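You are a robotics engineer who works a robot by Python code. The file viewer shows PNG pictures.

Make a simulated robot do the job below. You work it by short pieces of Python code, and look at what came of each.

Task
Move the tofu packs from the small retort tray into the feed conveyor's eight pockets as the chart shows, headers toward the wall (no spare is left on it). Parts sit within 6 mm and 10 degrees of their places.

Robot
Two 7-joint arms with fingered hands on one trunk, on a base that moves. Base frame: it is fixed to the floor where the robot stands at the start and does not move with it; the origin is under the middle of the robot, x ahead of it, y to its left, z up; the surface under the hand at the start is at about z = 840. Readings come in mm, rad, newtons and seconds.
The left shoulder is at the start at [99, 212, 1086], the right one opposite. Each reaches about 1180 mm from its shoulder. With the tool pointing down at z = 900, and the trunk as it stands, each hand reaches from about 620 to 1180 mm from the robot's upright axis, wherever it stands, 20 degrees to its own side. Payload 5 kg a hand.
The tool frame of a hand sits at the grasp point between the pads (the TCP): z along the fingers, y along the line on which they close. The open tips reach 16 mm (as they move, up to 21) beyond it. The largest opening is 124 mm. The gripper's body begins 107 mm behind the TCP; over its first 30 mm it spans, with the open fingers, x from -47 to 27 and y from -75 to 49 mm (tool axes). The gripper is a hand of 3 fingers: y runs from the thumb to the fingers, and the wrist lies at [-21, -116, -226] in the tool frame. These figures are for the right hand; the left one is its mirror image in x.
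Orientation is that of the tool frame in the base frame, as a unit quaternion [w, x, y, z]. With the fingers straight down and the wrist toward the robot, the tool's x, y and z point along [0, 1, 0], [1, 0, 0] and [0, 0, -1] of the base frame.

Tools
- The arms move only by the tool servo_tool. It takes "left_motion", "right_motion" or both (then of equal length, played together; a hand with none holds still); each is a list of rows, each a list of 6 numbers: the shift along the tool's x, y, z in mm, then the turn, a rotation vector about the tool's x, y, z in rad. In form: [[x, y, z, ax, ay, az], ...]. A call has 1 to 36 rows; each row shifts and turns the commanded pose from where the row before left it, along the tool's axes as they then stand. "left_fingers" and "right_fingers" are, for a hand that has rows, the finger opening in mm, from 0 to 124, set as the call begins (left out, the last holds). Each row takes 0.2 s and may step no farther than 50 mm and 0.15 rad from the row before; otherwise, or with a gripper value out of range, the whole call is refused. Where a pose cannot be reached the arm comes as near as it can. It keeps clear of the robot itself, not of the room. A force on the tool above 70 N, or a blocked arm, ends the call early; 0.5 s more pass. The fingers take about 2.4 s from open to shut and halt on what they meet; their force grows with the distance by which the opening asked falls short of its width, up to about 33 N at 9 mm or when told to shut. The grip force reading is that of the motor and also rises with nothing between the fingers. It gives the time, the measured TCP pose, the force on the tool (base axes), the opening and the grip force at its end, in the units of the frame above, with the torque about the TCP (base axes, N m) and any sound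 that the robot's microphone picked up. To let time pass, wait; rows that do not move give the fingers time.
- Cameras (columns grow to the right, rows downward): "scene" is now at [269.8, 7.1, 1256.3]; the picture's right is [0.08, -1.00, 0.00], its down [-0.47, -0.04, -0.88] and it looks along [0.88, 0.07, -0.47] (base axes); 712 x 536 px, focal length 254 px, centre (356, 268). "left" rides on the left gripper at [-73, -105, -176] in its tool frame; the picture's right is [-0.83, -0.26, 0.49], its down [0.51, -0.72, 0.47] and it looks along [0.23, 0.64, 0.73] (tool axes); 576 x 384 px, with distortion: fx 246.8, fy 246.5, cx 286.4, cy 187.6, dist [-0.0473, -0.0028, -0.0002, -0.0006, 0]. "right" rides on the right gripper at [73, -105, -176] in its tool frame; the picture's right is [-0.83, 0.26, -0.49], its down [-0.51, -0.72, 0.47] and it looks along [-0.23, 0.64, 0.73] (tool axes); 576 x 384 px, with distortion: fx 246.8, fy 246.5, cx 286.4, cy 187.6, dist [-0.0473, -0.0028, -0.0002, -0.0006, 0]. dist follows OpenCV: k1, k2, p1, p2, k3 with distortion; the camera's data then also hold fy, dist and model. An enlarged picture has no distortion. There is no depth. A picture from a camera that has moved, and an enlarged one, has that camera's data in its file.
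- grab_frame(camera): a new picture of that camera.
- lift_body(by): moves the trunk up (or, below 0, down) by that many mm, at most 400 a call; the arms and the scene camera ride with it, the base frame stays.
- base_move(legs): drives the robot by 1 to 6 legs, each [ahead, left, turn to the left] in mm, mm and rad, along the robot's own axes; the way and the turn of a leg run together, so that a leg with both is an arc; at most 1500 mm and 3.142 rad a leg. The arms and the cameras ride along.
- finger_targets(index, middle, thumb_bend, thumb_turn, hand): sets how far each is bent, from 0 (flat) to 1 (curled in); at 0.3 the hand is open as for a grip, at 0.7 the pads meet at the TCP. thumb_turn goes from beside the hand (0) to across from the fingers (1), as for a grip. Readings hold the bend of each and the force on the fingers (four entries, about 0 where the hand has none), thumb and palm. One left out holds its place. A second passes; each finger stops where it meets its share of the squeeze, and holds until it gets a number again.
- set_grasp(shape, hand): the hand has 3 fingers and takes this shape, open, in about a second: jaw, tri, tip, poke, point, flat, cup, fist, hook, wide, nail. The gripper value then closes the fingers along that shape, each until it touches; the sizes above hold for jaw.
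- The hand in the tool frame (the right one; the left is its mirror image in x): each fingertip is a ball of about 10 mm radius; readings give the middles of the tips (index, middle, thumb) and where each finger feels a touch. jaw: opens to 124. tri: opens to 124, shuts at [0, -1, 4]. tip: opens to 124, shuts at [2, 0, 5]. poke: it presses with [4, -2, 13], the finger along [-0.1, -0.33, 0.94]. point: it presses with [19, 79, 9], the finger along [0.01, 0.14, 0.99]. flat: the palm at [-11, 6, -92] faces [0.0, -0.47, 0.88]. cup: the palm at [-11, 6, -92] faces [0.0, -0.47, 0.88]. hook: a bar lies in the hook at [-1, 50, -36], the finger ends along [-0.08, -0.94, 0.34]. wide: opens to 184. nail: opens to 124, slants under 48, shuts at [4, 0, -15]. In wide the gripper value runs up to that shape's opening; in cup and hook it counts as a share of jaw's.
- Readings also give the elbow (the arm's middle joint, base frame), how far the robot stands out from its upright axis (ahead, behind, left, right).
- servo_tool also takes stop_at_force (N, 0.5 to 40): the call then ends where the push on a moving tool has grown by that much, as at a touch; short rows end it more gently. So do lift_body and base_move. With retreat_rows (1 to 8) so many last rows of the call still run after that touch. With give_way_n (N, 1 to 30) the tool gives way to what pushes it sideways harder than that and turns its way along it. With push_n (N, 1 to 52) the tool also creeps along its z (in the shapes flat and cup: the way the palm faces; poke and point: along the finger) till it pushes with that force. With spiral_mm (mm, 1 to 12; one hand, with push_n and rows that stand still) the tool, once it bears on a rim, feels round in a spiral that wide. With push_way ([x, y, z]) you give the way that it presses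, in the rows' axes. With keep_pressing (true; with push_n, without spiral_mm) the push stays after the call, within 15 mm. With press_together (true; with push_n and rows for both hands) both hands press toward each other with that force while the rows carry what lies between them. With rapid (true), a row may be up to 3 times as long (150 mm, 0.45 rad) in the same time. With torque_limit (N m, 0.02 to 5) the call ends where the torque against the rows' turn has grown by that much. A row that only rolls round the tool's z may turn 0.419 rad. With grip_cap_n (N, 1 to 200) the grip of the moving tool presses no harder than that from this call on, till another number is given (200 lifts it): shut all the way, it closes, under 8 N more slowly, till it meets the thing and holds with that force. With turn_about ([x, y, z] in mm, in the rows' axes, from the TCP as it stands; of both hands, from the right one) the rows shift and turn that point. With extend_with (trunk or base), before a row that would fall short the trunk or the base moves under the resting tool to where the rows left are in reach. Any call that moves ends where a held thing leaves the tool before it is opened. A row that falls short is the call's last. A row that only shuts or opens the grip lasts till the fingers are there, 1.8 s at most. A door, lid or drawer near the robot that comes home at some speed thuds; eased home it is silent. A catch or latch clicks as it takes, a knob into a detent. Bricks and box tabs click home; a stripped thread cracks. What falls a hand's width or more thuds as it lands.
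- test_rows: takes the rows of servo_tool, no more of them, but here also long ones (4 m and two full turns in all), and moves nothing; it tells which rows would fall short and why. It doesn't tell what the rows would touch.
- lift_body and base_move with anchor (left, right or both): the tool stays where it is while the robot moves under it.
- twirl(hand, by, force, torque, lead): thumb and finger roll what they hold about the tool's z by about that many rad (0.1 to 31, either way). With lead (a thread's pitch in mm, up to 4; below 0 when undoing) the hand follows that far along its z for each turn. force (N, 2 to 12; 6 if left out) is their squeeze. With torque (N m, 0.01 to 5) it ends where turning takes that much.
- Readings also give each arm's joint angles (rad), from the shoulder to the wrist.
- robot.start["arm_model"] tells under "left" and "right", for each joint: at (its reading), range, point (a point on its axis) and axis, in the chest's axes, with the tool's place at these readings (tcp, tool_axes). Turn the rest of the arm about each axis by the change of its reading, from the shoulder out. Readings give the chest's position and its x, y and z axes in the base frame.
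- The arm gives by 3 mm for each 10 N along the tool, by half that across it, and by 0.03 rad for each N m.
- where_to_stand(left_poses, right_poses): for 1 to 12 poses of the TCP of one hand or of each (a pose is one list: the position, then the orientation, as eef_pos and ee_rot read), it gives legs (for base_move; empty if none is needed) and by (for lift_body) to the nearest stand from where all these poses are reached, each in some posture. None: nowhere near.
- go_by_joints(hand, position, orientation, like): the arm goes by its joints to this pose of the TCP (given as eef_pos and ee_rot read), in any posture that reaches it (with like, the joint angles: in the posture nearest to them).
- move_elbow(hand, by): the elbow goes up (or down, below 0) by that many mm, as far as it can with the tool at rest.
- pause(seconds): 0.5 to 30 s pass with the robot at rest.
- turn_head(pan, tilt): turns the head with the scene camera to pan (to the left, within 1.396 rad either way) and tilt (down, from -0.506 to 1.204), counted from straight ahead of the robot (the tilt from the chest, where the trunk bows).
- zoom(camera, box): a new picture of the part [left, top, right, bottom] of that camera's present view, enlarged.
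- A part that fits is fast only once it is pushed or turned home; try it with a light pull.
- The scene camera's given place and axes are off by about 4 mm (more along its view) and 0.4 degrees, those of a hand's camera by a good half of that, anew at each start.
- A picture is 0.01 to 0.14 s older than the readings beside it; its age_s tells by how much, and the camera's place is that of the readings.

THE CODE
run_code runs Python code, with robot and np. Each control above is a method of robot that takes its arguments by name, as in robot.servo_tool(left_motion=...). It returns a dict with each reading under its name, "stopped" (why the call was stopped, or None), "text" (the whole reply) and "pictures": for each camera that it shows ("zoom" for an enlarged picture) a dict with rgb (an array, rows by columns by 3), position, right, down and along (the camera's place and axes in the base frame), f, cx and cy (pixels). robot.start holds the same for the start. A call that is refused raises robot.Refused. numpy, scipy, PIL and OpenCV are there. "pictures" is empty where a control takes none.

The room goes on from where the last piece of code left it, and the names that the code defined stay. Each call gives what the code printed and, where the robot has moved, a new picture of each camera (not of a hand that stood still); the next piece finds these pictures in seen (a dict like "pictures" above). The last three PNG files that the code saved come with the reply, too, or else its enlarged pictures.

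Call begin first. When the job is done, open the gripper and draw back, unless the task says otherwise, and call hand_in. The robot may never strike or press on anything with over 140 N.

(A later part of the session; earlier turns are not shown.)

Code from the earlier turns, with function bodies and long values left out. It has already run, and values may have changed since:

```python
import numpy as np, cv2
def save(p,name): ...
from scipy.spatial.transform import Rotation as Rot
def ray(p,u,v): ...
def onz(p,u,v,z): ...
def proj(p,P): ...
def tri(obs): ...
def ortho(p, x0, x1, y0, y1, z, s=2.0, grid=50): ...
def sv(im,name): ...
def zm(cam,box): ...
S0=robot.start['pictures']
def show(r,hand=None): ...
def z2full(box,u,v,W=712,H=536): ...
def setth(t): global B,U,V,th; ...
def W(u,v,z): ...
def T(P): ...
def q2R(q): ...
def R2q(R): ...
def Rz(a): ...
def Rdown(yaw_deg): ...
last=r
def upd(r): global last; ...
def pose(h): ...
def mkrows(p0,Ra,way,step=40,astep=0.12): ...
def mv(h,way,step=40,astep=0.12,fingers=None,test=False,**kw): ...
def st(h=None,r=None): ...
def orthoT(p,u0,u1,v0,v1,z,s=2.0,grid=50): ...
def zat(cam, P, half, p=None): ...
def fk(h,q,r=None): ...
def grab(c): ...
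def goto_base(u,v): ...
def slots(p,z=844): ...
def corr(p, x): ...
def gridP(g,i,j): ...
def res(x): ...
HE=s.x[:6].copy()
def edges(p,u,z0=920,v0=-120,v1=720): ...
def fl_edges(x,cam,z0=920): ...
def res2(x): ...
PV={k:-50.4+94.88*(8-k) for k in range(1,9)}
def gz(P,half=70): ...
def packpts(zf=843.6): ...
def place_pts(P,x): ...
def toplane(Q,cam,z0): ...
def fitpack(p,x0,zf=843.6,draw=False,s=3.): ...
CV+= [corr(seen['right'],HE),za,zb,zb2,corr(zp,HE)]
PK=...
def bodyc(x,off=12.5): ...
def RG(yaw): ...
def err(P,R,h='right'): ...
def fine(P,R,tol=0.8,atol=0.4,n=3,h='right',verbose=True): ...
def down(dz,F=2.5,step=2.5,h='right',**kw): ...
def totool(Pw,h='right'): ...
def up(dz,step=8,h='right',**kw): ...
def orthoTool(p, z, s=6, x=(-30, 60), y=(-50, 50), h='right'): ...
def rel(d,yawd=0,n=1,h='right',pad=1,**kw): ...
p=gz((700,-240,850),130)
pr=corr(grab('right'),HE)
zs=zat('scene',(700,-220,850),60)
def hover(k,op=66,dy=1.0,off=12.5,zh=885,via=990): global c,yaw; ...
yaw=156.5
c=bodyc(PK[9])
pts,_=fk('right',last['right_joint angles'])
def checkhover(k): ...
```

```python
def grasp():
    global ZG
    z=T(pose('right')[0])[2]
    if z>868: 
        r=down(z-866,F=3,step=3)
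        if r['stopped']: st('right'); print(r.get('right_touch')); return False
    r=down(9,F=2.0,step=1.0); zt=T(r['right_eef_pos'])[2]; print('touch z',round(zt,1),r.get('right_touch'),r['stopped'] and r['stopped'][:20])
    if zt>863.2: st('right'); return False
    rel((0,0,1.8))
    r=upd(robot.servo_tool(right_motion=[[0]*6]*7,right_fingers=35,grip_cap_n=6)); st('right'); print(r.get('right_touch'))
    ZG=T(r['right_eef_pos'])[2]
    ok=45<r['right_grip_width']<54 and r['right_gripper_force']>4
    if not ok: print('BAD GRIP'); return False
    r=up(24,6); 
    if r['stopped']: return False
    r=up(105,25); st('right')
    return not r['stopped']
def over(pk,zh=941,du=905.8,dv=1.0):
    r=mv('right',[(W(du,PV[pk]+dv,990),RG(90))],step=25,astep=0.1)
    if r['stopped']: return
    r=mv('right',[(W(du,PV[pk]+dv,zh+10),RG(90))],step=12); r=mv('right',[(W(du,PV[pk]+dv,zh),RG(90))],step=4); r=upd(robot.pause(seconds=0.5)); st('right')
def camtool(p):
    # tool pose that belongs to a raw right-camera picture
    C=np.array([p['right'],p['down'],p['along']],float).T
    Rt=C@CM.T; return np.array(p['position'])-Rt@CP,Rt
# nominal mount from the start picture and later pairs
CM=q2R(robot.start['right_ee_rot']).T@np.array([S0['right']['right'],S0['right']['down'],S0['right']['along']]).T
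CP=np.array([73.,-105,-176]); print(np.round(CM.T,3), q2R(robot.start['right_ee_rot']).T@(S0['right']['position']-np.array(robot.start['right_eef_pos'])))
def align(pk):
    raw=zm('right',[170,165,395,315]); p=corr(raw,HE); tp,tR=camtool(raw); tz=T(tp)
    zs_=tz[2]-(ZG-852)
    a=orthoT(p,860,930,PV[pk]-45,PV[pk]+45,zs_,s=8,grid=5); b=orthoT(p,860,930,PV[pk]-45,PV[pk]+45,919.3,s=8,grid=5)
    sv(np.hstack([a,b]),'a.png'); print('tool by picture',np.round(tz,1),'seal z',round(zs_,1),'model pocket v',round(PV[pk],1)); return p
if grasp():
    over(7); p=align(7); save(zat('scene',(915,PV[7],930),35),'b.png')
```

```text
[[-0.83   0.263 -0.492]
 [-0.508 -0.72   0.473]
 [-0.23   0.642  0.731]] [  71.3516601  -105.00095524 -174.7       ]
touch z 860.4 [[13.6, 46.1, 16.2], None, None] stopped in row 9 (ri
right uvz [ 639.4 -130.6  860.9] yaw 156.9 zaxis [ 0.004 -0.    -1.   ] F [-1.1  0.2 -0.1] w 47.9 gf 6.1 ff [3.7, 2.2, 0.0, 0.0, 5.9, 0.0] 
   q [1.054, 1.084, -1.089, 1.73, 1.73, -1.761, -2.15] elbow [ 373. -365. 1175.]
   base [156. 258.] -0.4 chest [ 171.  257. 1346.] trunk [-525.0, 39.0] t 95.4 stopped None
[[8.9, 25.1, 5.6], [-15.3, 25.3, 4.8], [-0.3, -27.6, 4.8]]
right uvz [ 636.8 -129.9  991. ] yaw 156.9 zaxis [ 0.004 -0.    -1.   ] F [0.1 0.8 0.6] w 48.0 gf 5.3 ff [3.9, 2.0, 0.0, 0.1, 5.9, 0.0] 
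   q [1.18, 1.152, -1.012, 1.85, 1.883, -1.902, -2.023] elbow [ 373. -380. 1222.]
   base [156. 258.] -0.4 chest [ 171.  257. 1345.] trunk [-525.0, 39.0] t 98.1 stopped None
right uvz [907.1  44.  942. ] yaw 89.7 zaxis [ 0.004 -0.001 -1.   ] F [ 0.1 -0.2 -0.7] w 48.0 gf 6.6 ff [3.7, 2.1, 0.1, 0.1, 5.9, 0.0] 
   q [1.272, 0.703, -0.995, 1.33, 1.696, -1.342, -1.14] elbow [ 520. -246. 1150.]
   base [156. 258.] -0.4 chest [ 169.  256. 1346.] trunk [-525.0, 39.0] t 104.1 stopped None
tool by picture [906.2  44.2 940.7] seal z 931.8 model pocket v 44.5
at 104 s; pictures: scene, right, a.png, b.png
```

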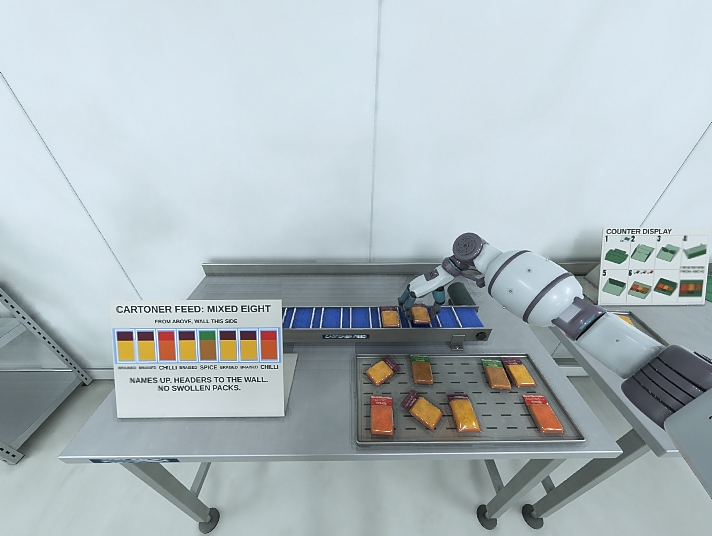

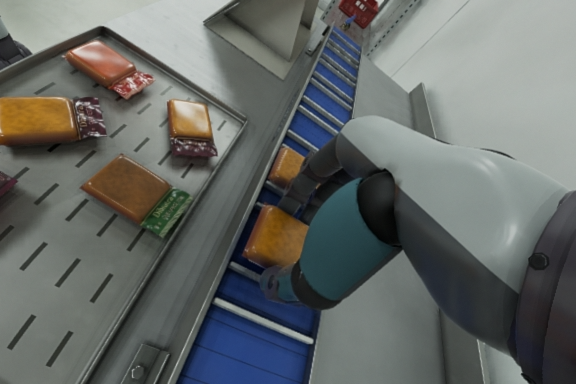

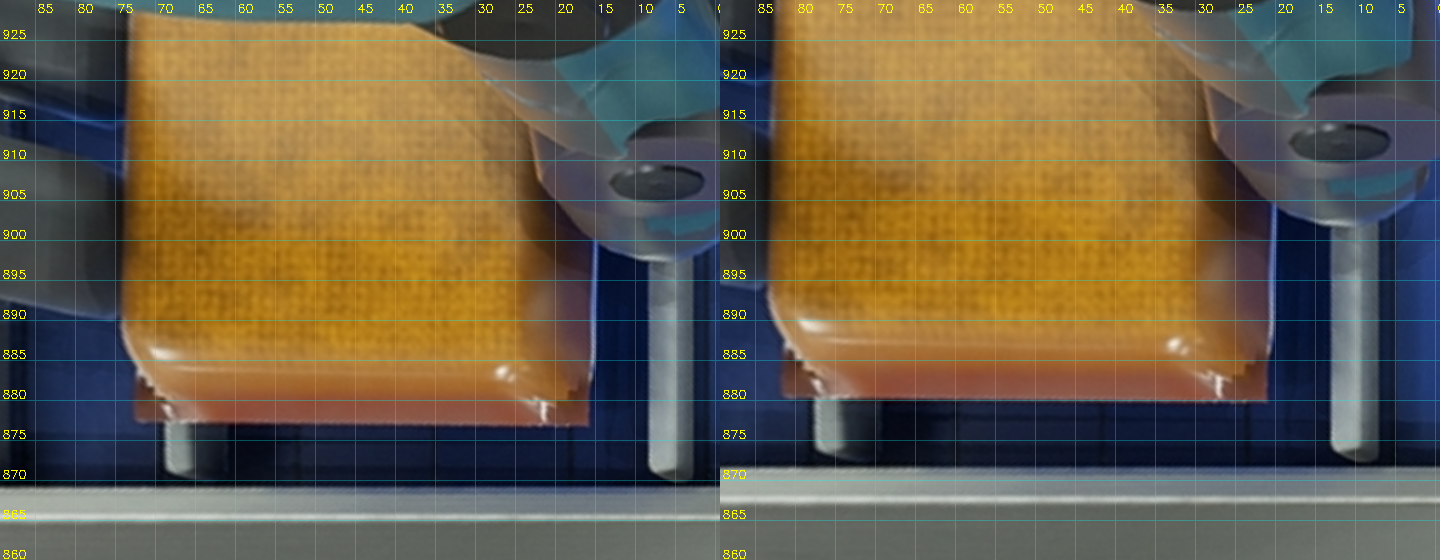

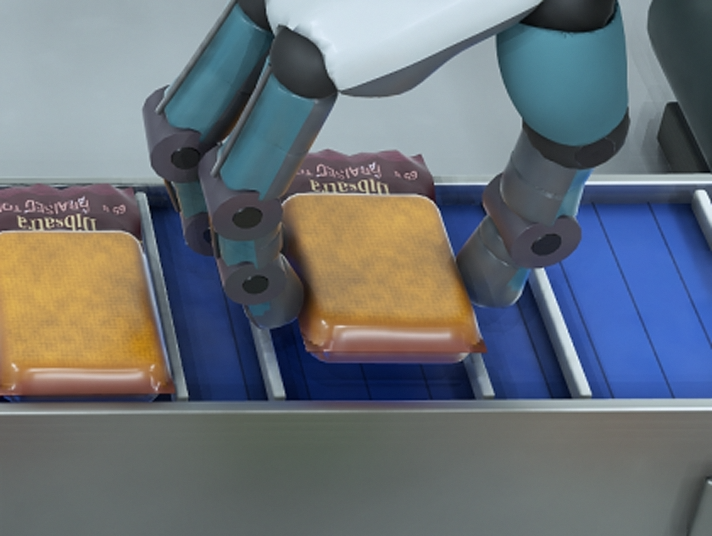

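```python
def release(pk,d=(0,0),yawd=0,look=True):
    if abs(d[0])+abs(d[1])+abs(yawd)>0: rel((d[0],d[1],0),yawd,n=2)
    r=down(11,F=2.0,step=1.0); zt=T(r['right_eef_pos'])[2]; st('right'); print(r.get('right_touch'))
    if zt>936.5 or not r['stopped']: print('NOT RELEASED'); return False
    r=upd(robot.servo_tool(right_motion=[[0]*6]*4,right_fingers=58))
    r=upd(robot.servo_tool(right_motion=[[0]*6]*2,right_fingers=66))
    r=up(20,5); print('after',r['right_finger forces'],r['stopped'])
    if look: inspect(pk)
    return True
RES={}
def inspect(pk,du=60,dv=50):
    r=mv('right',[(W(915+du,PV[pk]+dv,1030),RG(90))],step=25); st('right')
    p=gz((918,PV[pk],920),80); o=fitpack(p,np.array([918,PV[pk],0.]),zf=912); print('fit',o,'model',PV[pk]); RES[pk]=p
    sv(orthoT(p,860,980,PV[pk]-60,PV[pk]+60,919.6,s=6,grid=10),'a.png')
release(7,(-2.7,-0.2),0.4); save(zat('scene',(915,PV[7]+40,920),40),'b.png')
```

```text
right uvz [903.4  45.  933.3] yaw 90.3 zaxis [ 0.  0. -1.] F [ 0.5 -0.2  0.3] w 47.8 gf 6.1 ff [4.7, 2.2, 0.0, 0.0, 6.1, 0.0] 
   q [1.262, 0.702, -0.993, 1.328, 1.695, -1.342, -1.152] elbow [ 519. -244. 1149.]
   base [156. 258.] -0.4 chest [ 169.  256. 1346.] trunk [-525.0, 38.0] t 107.6 stopped stopped in row 10 (right hand): the force on the tool changed by as much as was asked; the commanded pose now lies on the row's line, as far along as the tool got
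[[9.9, 26.5, 6.7], [-15.0, 24.3, 4.0], [0.4, -27.9, 3.7]]
after [0.0, 0.0, 0.1, 0.0, 0.0, 0.0] None
right uvz [ 974.9   94.3 1027.6] yaw 90.2 zaxis [-0.004  0.003 -1.   ] F [ 0.3 -0.3 -1. ] w 65.5 gf 0.1 ff [0.1, 0.0, 0.0, 0.0, 0.1, 0.1] 
   q [1.445, 0.536, -0.998, 1.117, 1.693, -1.45, -1.124] elbow [ 589. -177. 1199.]
   base [156. 258.] -0.4 chest [ 169.  256. 1347.] trunk [-525.0, 38.0] t 113.3 stopped None
fit (array([917.90103234,  44.60039909,  -1.31433624,   0.28004287]), np.float64(0.8076349177165238)) model 44.48
at 113 s; pictures: scene, right, a.png, b.png
```

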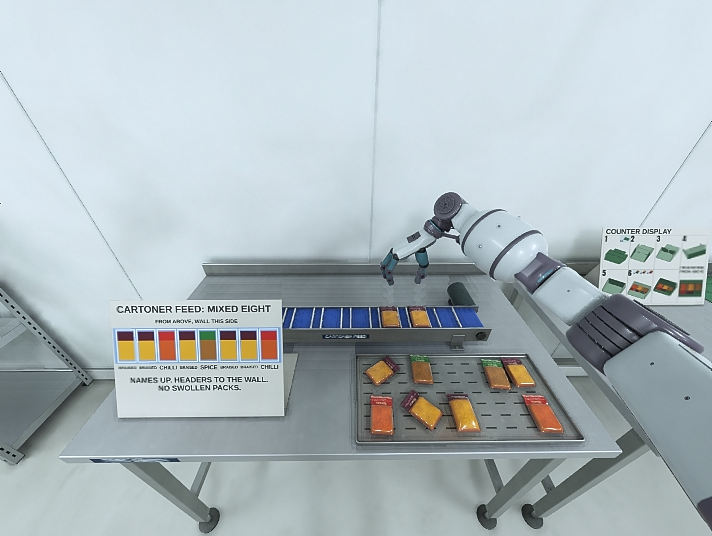

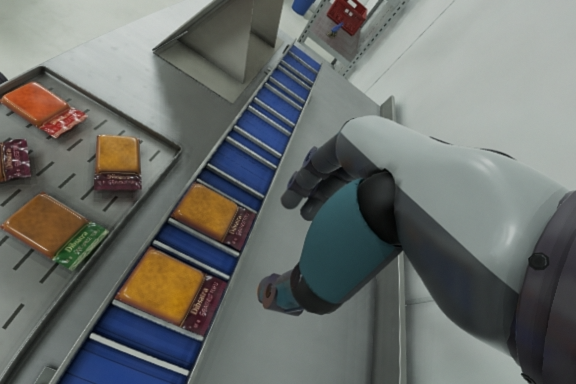

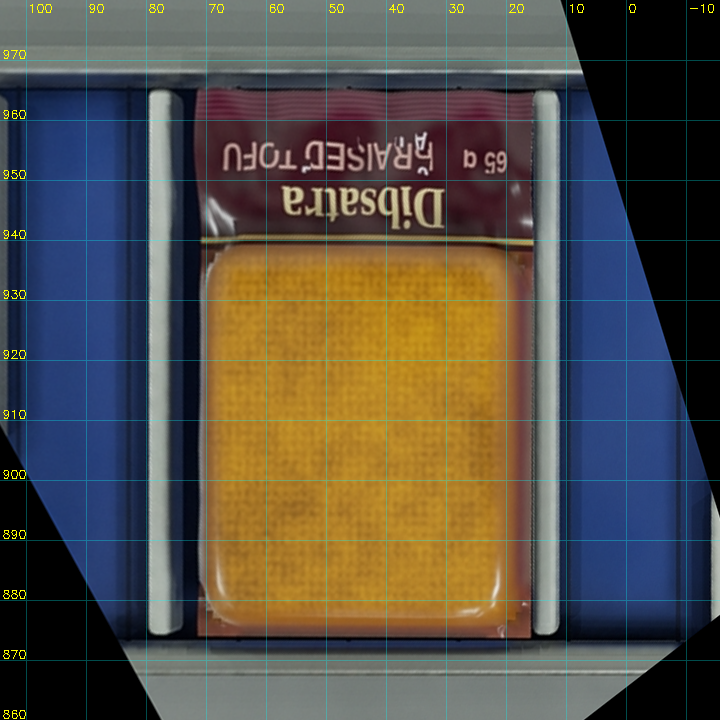

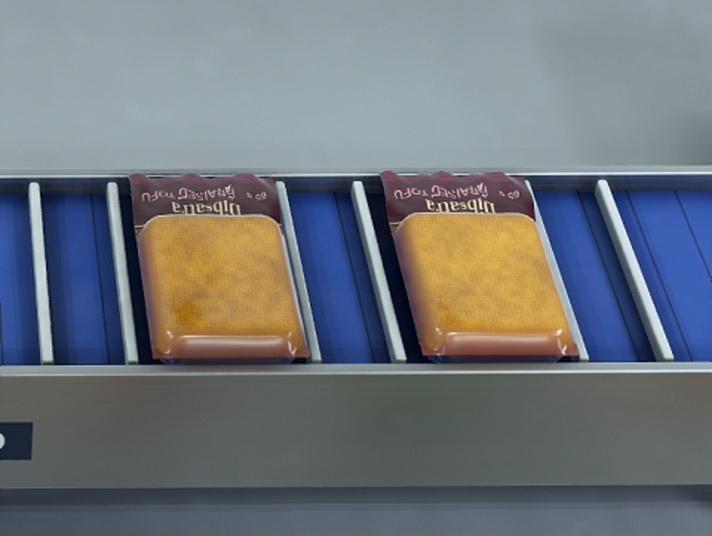

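```python
hover(10,op=65,dy=1.5,zh=880,via=1000); checkhover(10)
```

```text
err [-1.5 -0.7  2.6] [ 0.1 -0.1 -0.2]
right uvz [ 632.1 -218.6  877.4] yaw 88.1 zaxis [-0.002 -0.002 -1.   ] F [-0.7 -1.1  0.7] w 64.5 gf 0.1 ff [0.0, 0.1, 0.0, 0.0, 0.0, 0.0] 
   q [0.805, 1.428, -0.951, 1.751, 2.061, -1.075, -1.529] elbow [ 248. -424. 1271.]
   base [156. 258.] -0.4 chest [ 168.  257. 1348.] trunk [-525.0, 38.0] t 119.8 stopped None
at 120 s; pictures: scene, right, a.png, b.png
```

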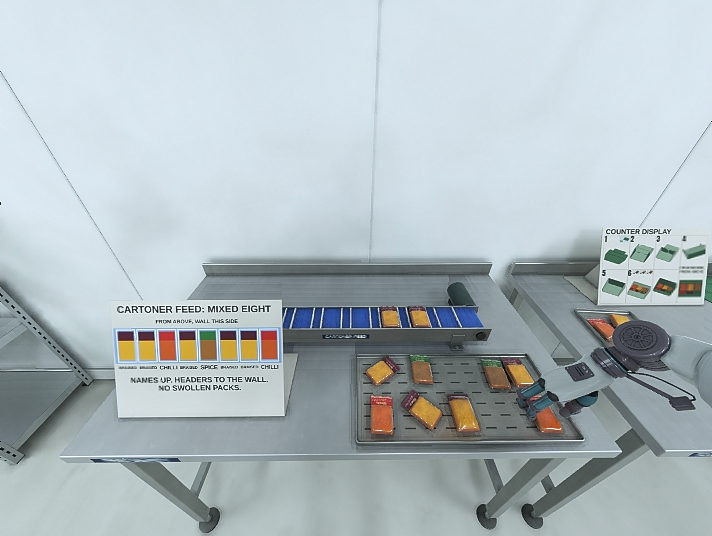

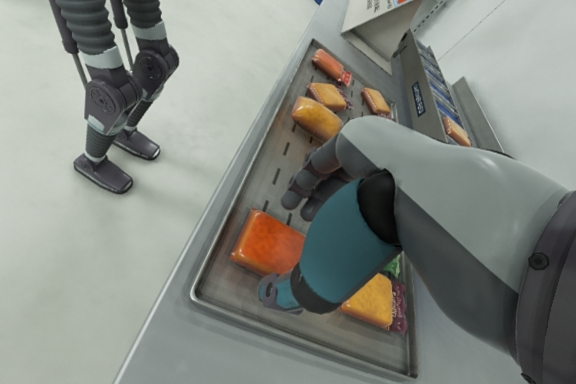

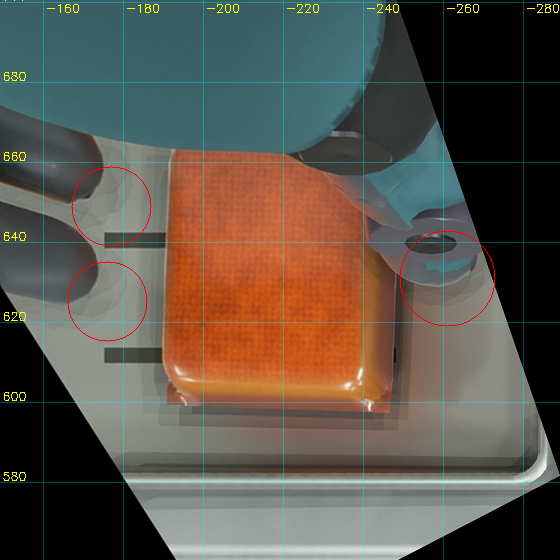

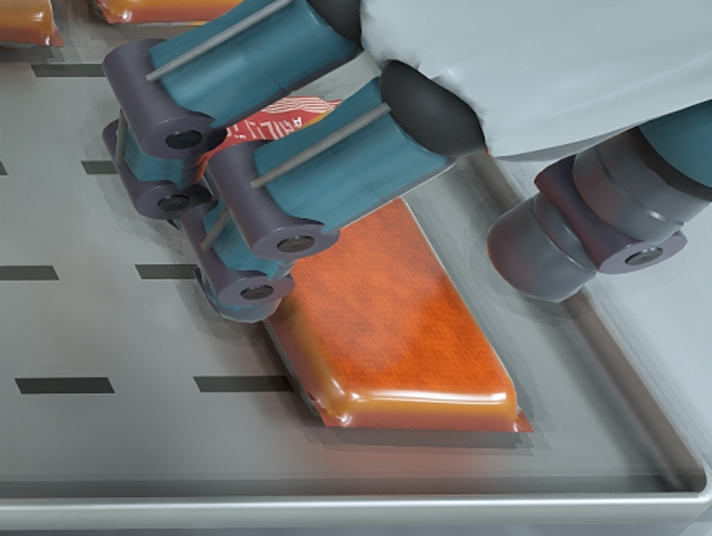

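```python
rel((-1,-1,0))
if grasp():
    over(8,dv=2); p=align(8); save(zat('scene',(915,PV[8],930),35),'b.png')
```

```text
touch z 860.9 None stopped in row 7 (ri
right uvz [ 629.5 -220.1  861.7] yaw 88.1 zaxis [-0.002 -0.002 -1.   ] F [ 0.4 -0.   0.2] w 47.9 gf 6.1 ff [3.6, 1.9, 0.0, 0.1, 5.5, 0.0] 
   q [0.787, 1.412, -0.955, 1.733, 2.056, -1.061, -1.548] elbow [ 251. -427. 1266.]
   base [156. 258.] -0.4 chest [ 168.  257. 1348.] trunk [-527.0, 37.0] t 126.3 stopped None
[[8.1, 26.3, 5.5], [-16.0, 25.7, 4.7], [-0.1, -27.1, 4.7]]
right uvz [ 632.6 -218.5  989.8] yaw 88.1 zaxis [-0.002 -0.002 -1.   ] F [-0.6 -0.2  0.1] w 47.9 gf 6.4 ff [3.6, 1.9, 0.0, 0.0, 5.6, 0.1] 
   q [0.866, 1.524, -0.841, 1.852, 2.117, -1.192, -1.421] elbow [ 226. -432. 1316.]
   base [156. 258.] -0.4 chest [ 168.  257. 1348.] trunk [-527.0, 37.0] t 129.0 stopped None
right uvz [907.4 -48.6 940.9] yaw 90.3 zaxis [ 0.001 -0.006 -1.   ] F [ 0.  -0.2 -0.7] w 47.8 gf 5.8 ff [3.5, 2.2, 0.1, 0.0, 5.8, 0.1] 
   q [1.248, 0.768, -0.935, 1.239, 1.73, -1.424, -1.288] elbow [ 502. -269. 1160.]
   base [156. 258.] -0.4 chest [ 168.  255. 1348.] trunk [-527.0, 37.0] t 135.0 stopped None
tool by picture [907.9 -49.1 937.9] seal z 928.2 model pocket v -50.4
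at 135 s; pictures: scene, right, a.png, b.png
```

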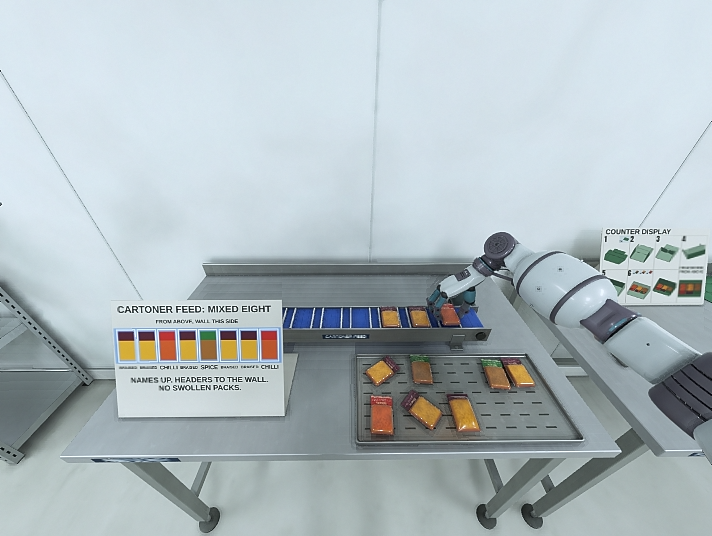

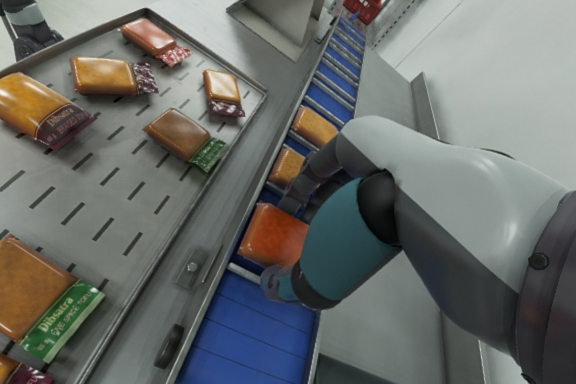

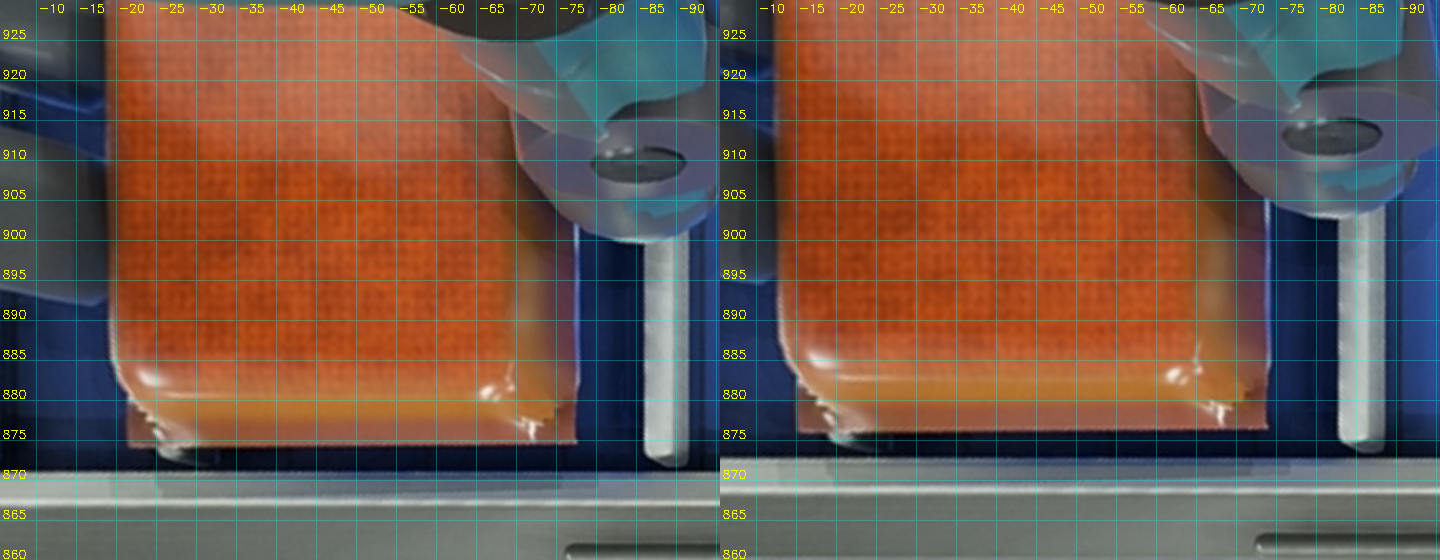

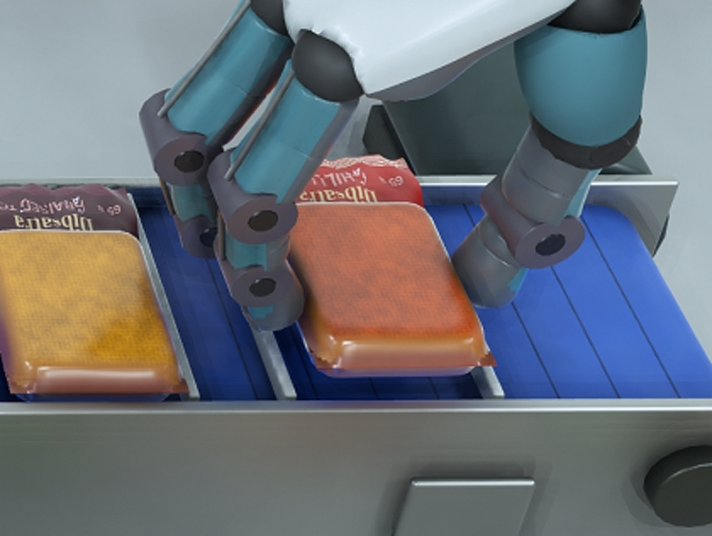

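```python
release(8,(1.2,-0.4),-0.5); save(zat('scene',(915,PV[7],920),50),'b.png')
```

```text
right uvz [908.2 -49.7 933.6] yaw 89.7 zaxis [ 0.001 -0.006 -1.   ] F [0.1 0.1 0.4] w 48.1 gf 6.2 ff [3.3, 3.4, 0.1, 0.0, 5.7, 0.0] 
   q [1.241, 0.763, -0.934, 1.23, 1.724, -1.415, -1.29] elbow [ 498. -268. 1158.]
   base [156. 258.] -0.4 chest [ 168.  255. 1348.] trunk [-527.0, 36.0] t 138.5 stopped stopped in row 10 (right hand): the force on the tool changed by as much as was asked; the commanded pose now lies on the row's line, as far along as the tool got
[[8.7, 25.5, 4.3], [-14.1, 27.4, 7.6], [0.1, -27.5, 3.9]]
after [0.0, 0.0, 0.0, 0.1, 0.0, 0.0] None
right uvz [ 975.3   -0.6 1032.1] yaw 89.8 zaxis [-0.005  0.005 -1.   ] F [-0.1  0.1  0.2] w 65.2 gf 0.1 ff [0.0, 0.0, 0.0, 0.0, 0.0, 0.0] 
   q [1.421, 0.609, -0.922, 1.054, 1.696, -1.534, -1.243] elbow [ 570. -210. 1200.]
   base [156. 258.] -0.4 chest [ 169.  256. 1348.] trunk [-527.0, 36.0] t 143.6 stopped None
fit (array([918.04967079, -51.75524131,  -0.82539563,   0.59997796]), np.float64(0.5684320014946351)) model -50.4
at 144 s; pictures: scene, right, a.png, b.png
```

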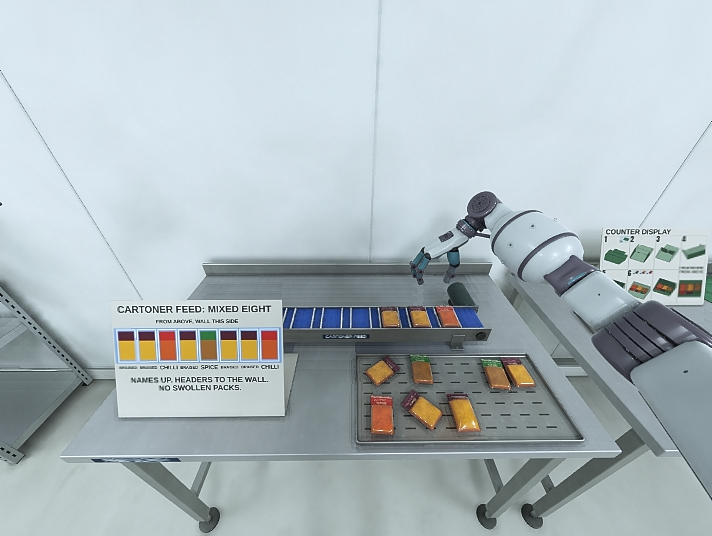

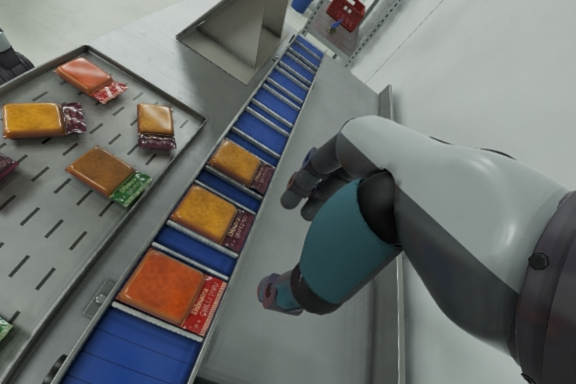

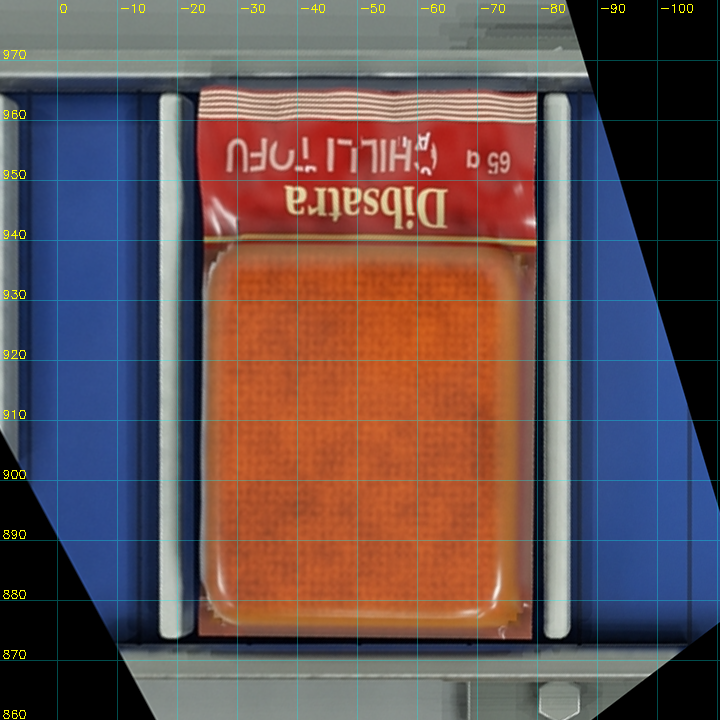

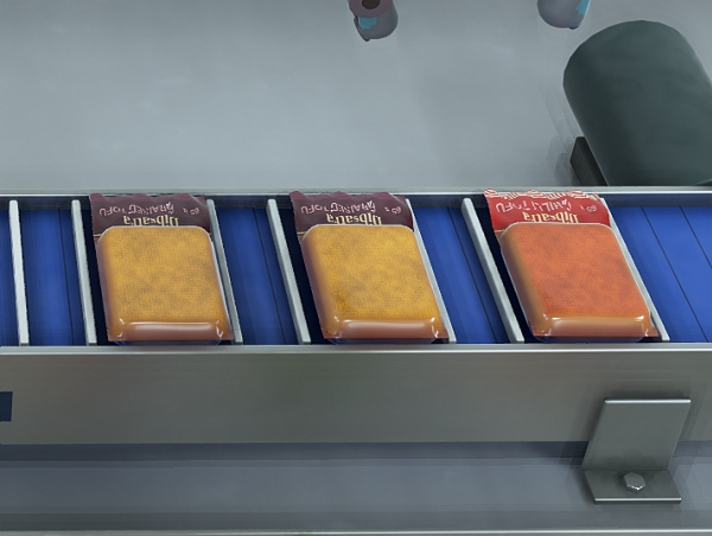

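```python
c=bodyc(PK[4]); yaw=PK[4][2]+90
r=mv('right',[(W(*c,1000),RG(yaw))],fingers=14,step=35); r=mv('right',[(W(*c,895),RG(yaw))],step=20); r=mv('right',[(W(*c,884),RG(yaw))],step=4); st('right'); print(r['right_fingertips'])
r=down(12,F=2.0,step=1.0); st('right'); print(r.get('right_touch'))
save(zat('scene',(*c,865),40),'a.png')
```

```text
right uvz [ 738.3 -154.6  881. ] yaw 83.0 zaxis [-0.003  0.005 -1.   ] F [0.3 0.3 0.2] w 15.2 gf 0.1 ff [0.0, 0.0, 0.1, 0.0, 0.0, 0.0] 
   q [0.904, 1.173, -0.869, 1.623, 1.871, -1.166, -1.281] elbow [ 328. -386. 1188.]
   base [156. 258.] -0.4 chest [ 169.  257. 1349.] trunk [-527.0, 36.0] t 148.7 stopped None
[[8.2, 15.8, 5.0], [-15.9, 16.9, 5.1], [0.0, -18.0, 3.7]]
right uvz [ 737.6 -152.1  878.2] yaw 83.0 zaxis [-0.001  0.004 -1.   ] F [-0.3 -0.3  1.8] w 14.4 gf 0.0 ff [0.0, 0.1, 0.0, 0.0, 2.0, 0.0] 
   q [0.901, 1.169, -0.869, 1.621, 1.868, -1.162, -1.283] elbow [ 328. -385. 1189.]
   base [156. 258.] -0.4 chest [ 169.  257. 1350.] trunk [-527.0, 36.0] t 150.4 stopped stopped in row 6 (right hand): the force on the tool changed by as much as was asked; the commanded pose now lies on the row's line, as far along as the tool got
[None, None, [5.4, -22.1, 15.8]]
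at 150 s; pictures: scene, right, a.png
```

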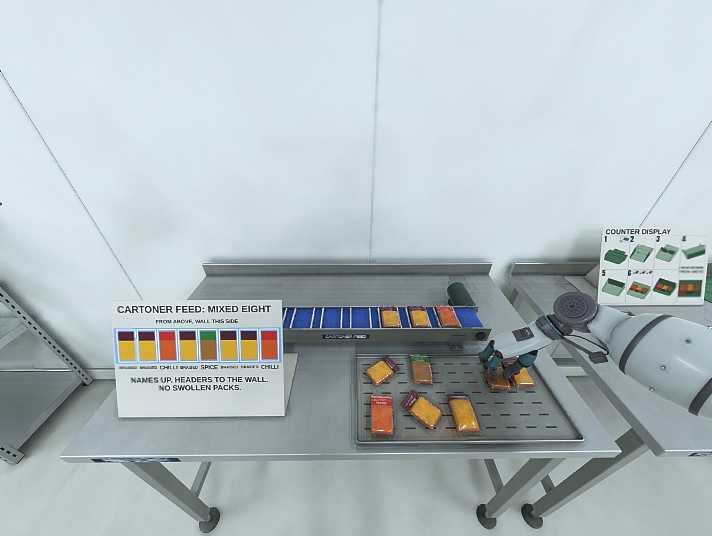

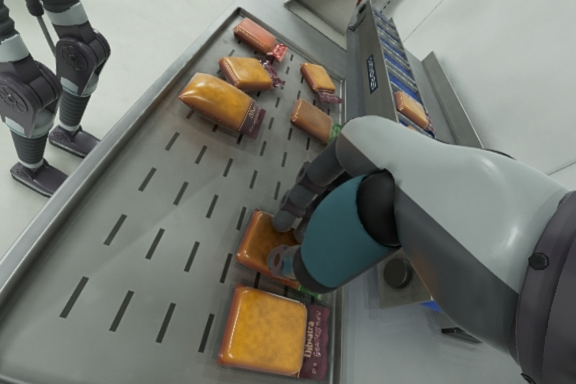

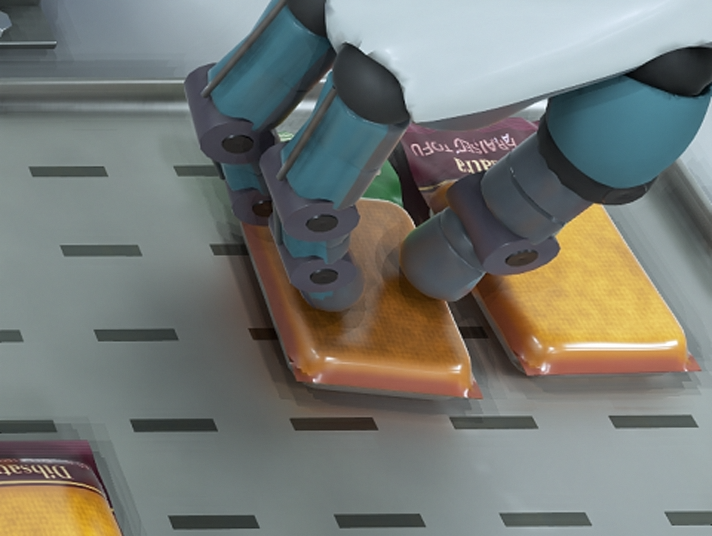

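```python
r=rel((-6,32,0),0,n=12,push_n=3); st('right'); print(r.get('right_touch'))
r=up(15,5); r=mv('right',[(W(800,-100,1030),RG(70))],step=30,fingers=66); 
pr=corr(grab('right'),HE); p=gz((750,-160,850),110)
for k,x0 in ((4,(746,-122,-7)),(5,PK[5])):
    print(k,fitpack(pr,np.array(x0,float)),fitpack(p,np.array(x0,float)))
sv(orthoT(p,680,830,-270,-70,852,s=4,grid=10),'a.png')
```

```text
right uvz [ 732.6 -121.1  879.5] yaw 83.1 zaxis [-0.003 -0.004 -1.   ] F [ 0.5 -0.2  3.5] w 14.2 gf 0.2 ff [0.0, 0.0, 0.0, 0.0, 3.1, 0.0] 
   q [0.897, 1.155, -0.876, 1.682, 1.82, -1.138, -1.211] elbow [ 331. -382. 1183.]
   base [156. 258.] -0.4 chest [ 169.  257. 1350.] trunk [-527.0, 36.0] t 153.4 stopped None
[None, None, [3.4, -22.3, 15.8]]
4 (array([ 751.59544379, -139.89894378,   -5.65484672,  -12.08976134]), np.float64(3.2075851280838275)) (array([ 751.61247532, -139.8786693 ,   -6.10528345,  -12.33598507]), np.float64(3.1529766216786688))
5 None None
at 156 s; pictures: scene, right, a.png
```

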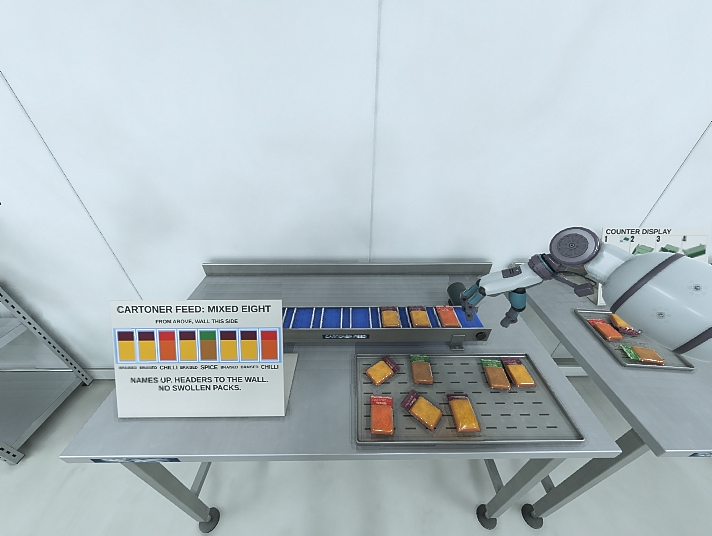

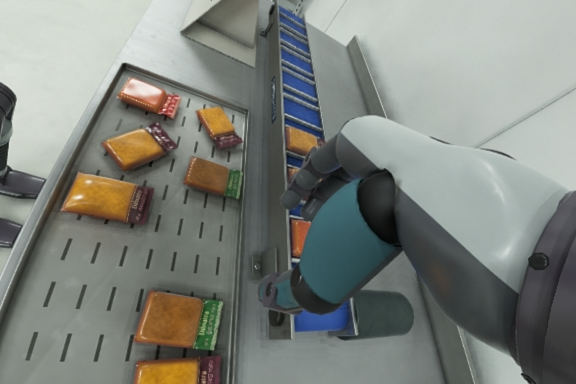

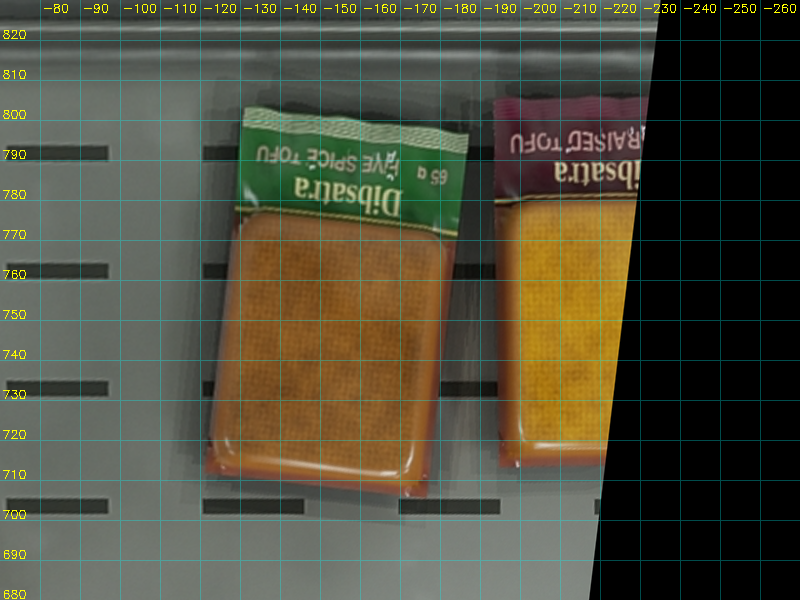

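```python
r=upd(robot.set_grasp(shape='poke',hand='right')); print(r['right_fingertips'],r['right_bend'],r['right_grip_width'])
RP=Rdown(90)@Rot.from_rotvec([-0.25,0,0]).as_matrix(); print(np.round(T(RP@np.array([-0.1,-0.33,0.94])),2))
tipc=np.array(r['right_fingertips'][0]); 
def pk_pose(P): return (W(*P)-RP@tipc,RP)
r=mv('right',[pk_pose((724,-186.5,930))],step=25); st('right')
p0,Ra=pose('right'); print([np.round(T(p0+Ra@np.array(t)),1) for t in r['right_fingertips']])
save(zat('scene',(724,-200,940),60),'a.png')
```

```text
[[4.4, 5.4, 4.8], [-13.0, -5.1, -55.0], [18.1, -0.3, -43.4]] [0.68, 0.92, 1.0, 0.89] 0.0
[ 0.1  -0.09 -0.99]
right uvz [ 725.9 -194.9  935.9] yaw 89.9 zaxis [-0.     0.253 -0.968] F [ 0.1 -0.   0.3] w 0.0 gf 0.0 ff [0.1, 0.0, 0.0, 0.0, 0.1, 0.0] 
   q [0.855, 1.204, -0.747, 1.482, 2.19, -1.367, -1.587] elbow [ 313. -393. 1195.]
   base [156. 258.] -0.4 chest [ 169.  257. 1348.] trunk [-527.0, 36.0] t 159.7 stopped None
[array([ 722.6, -192.7,  932.2]), array([ 739.2, -213.2,  990.1]), array([ 716.6, -211.3,  984.1])]
at 160 s; pictures: scene, right, a.png
```

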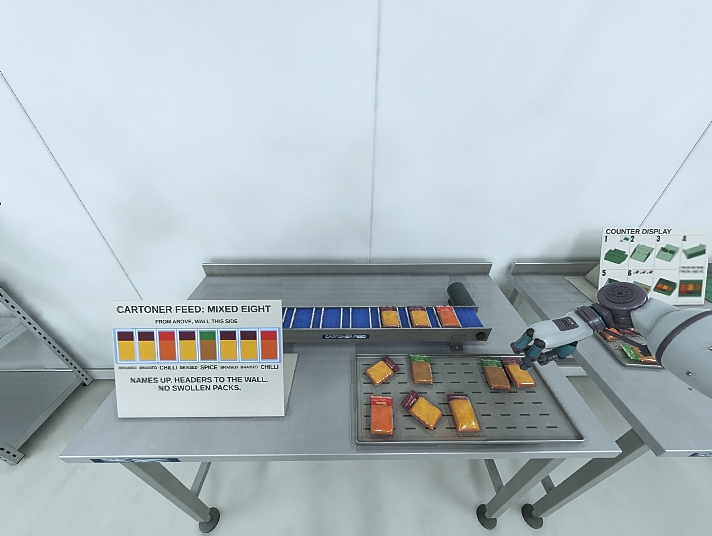

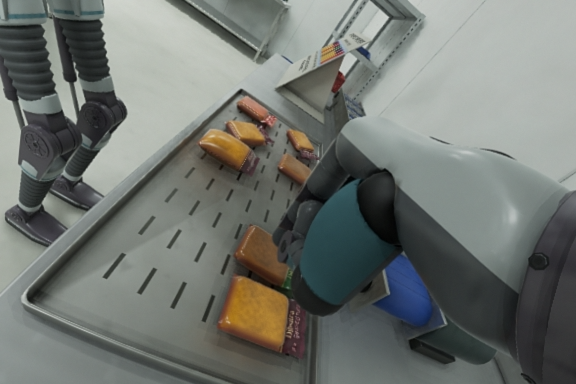

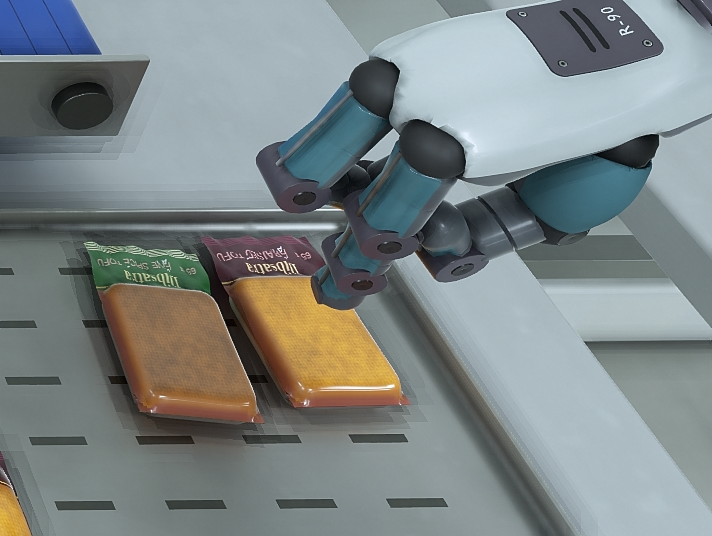

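```python
tt=[]
for i in range(2): r=upd(robot.pause(seconds=0.5)); tt.append(r['right_fingertips'][0])
tipc=np.mean(tt,0); print(tt)
def tipw():
    p0,Ra=pose('right'); return np.round(T(p0+Ra@np.array(last['right_fingertips'][0])),1)
r=mv('right',[pk_pose((724,-186.5,885))],step=15); r=mv('right',[pk_pose((724,-186.5,877))],step=3); r=upd(robot.pause(seconds=0.5)); print(tipw())
e=np.array([724,-186.5,877])-tipw(); rel((e[0]*.7,e[1]*.7,0)); print(tipw())
r=down(19,F=2.5,step=1.5); st('right'); print(tipw(),r.get('right_touch'))
save(zat('scene',(724,-190,865),35),'a.png'); save(gz((724,-186,855),70),'b.png')
```

```text
[[3.3, 1.2, 4.1], [3.3, 1.2, 4.1]]
[ 724.3 -187.8  877.5]
[ 723.3 -185.8  878.7]
right uvz [ 727.7 -188.1  863.6] yaw 90.1 zaxis [ 0.003  0.25  -0.968] F [ 0.1 -0.  -0.1] w 0.0 gf 0.1 ff [0.3, 0.1, 0.1, 0.0, 0.0, 0.0] 
   q [0.798, 1.129, -0.754, 1.403, 2.145, -1.332, -1.669] elbow [ 317. -378. 1159.]
   base [156. 258.] -0.4 chest [ 169.  257. 1348.] trunk [-527.0, 36.0] t 166.5 stopped None
[ 724.4 -185.9  859.9] None
at 167 s; pictures: scene, right, a.png, b.png
```

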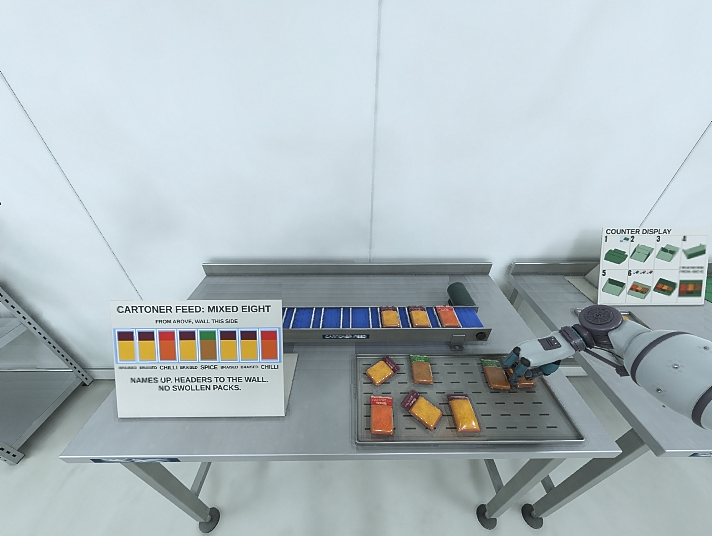

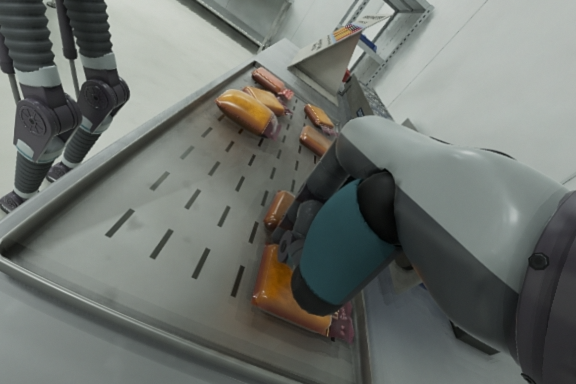

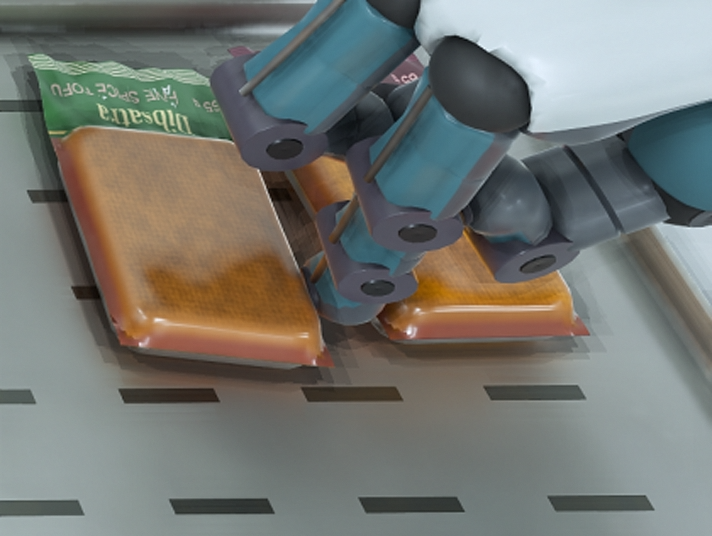

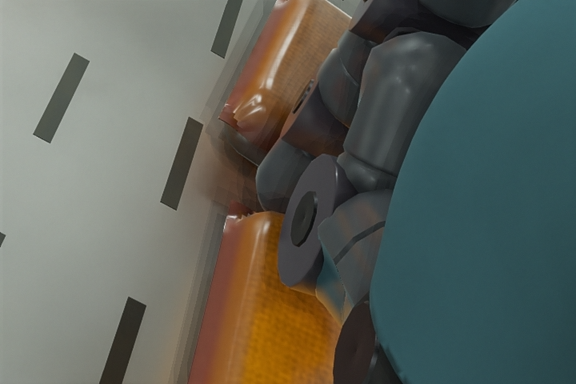

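```python
r=rel((0,4,-1),n=2,pad=0,stop_at_force=4); print(r['stopped'],tipw())
r=rel((14,0,0),n=5,pad=0,stop_at_force=4); print(r['stopped'],tipw())
r=rel((0,25,0),n=8,stop_at_force=4); print(r['stopped'],tipw())
r=rel((0,-3,0)); r=up(30,8); r=up(60,25)
r=upd(robot.set_grasp(shape='jaw',hand='right'))
r=mv('right',[(W(800,-140,1030),RG(70))],step=30,fingers=66); st('right')
pr=corr(grab('right'),HE); p=gz((750,-170,850),120)
for k,x0 in ((4,(752,-128,-9)),(5,PK[5])):
    print(k,fitpack(pr,np.array(x0,float)),fitpack(p,np.array(x0,float)))
sv(orthoT(p,680,830,-270,-70,852,s=4,grid=10),'a.png')
```

```text
None [ 725.6 -182.6  857.8]
None [ 738.6 -181.7  857.3]
None [ 739.1 -156.4  859.5]
right uvz [ 801.7 -140.4 1031. ] yaw 69.9 zaxis [-0.006 -0.    -1.   ] F [ 1.3 -0.5  0.6] w 69.2 gf 3.3 ff [0.0, 0.1, 0.0, 0.1, 0.0, 0.0] 
   q [1.119, 1.159, -0.819, 1.663, 1.808, -1.251, -0.897] elbow [ 363. -386. 1219.]
   base [156. 258.] -0.4 chest [ 170.  258. 1348.] trunk [-527.0, 36.0] t 175.9 stopped None
4 (array([ 754.74495807, -123.11742751,   -9.71627723,   -2.43183398]), np.float64(0.9295830366563613)) (array([ 755.36783073, -123.81914478,  -10.09369745,   -2.05931747]), np.float64(0.8597740786948099))
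5 (array([ 757.69474777, -221.24450264,    1.44091422,   -0.95081617]), np.float64(0.5105223172451663)) (array([ 758.26174453, -221.6439532 ,    1.0503034 ,   -0.45506214]), np.float64(0.266214038407839))
at 176 s; pictures: scene, right, a.png
```

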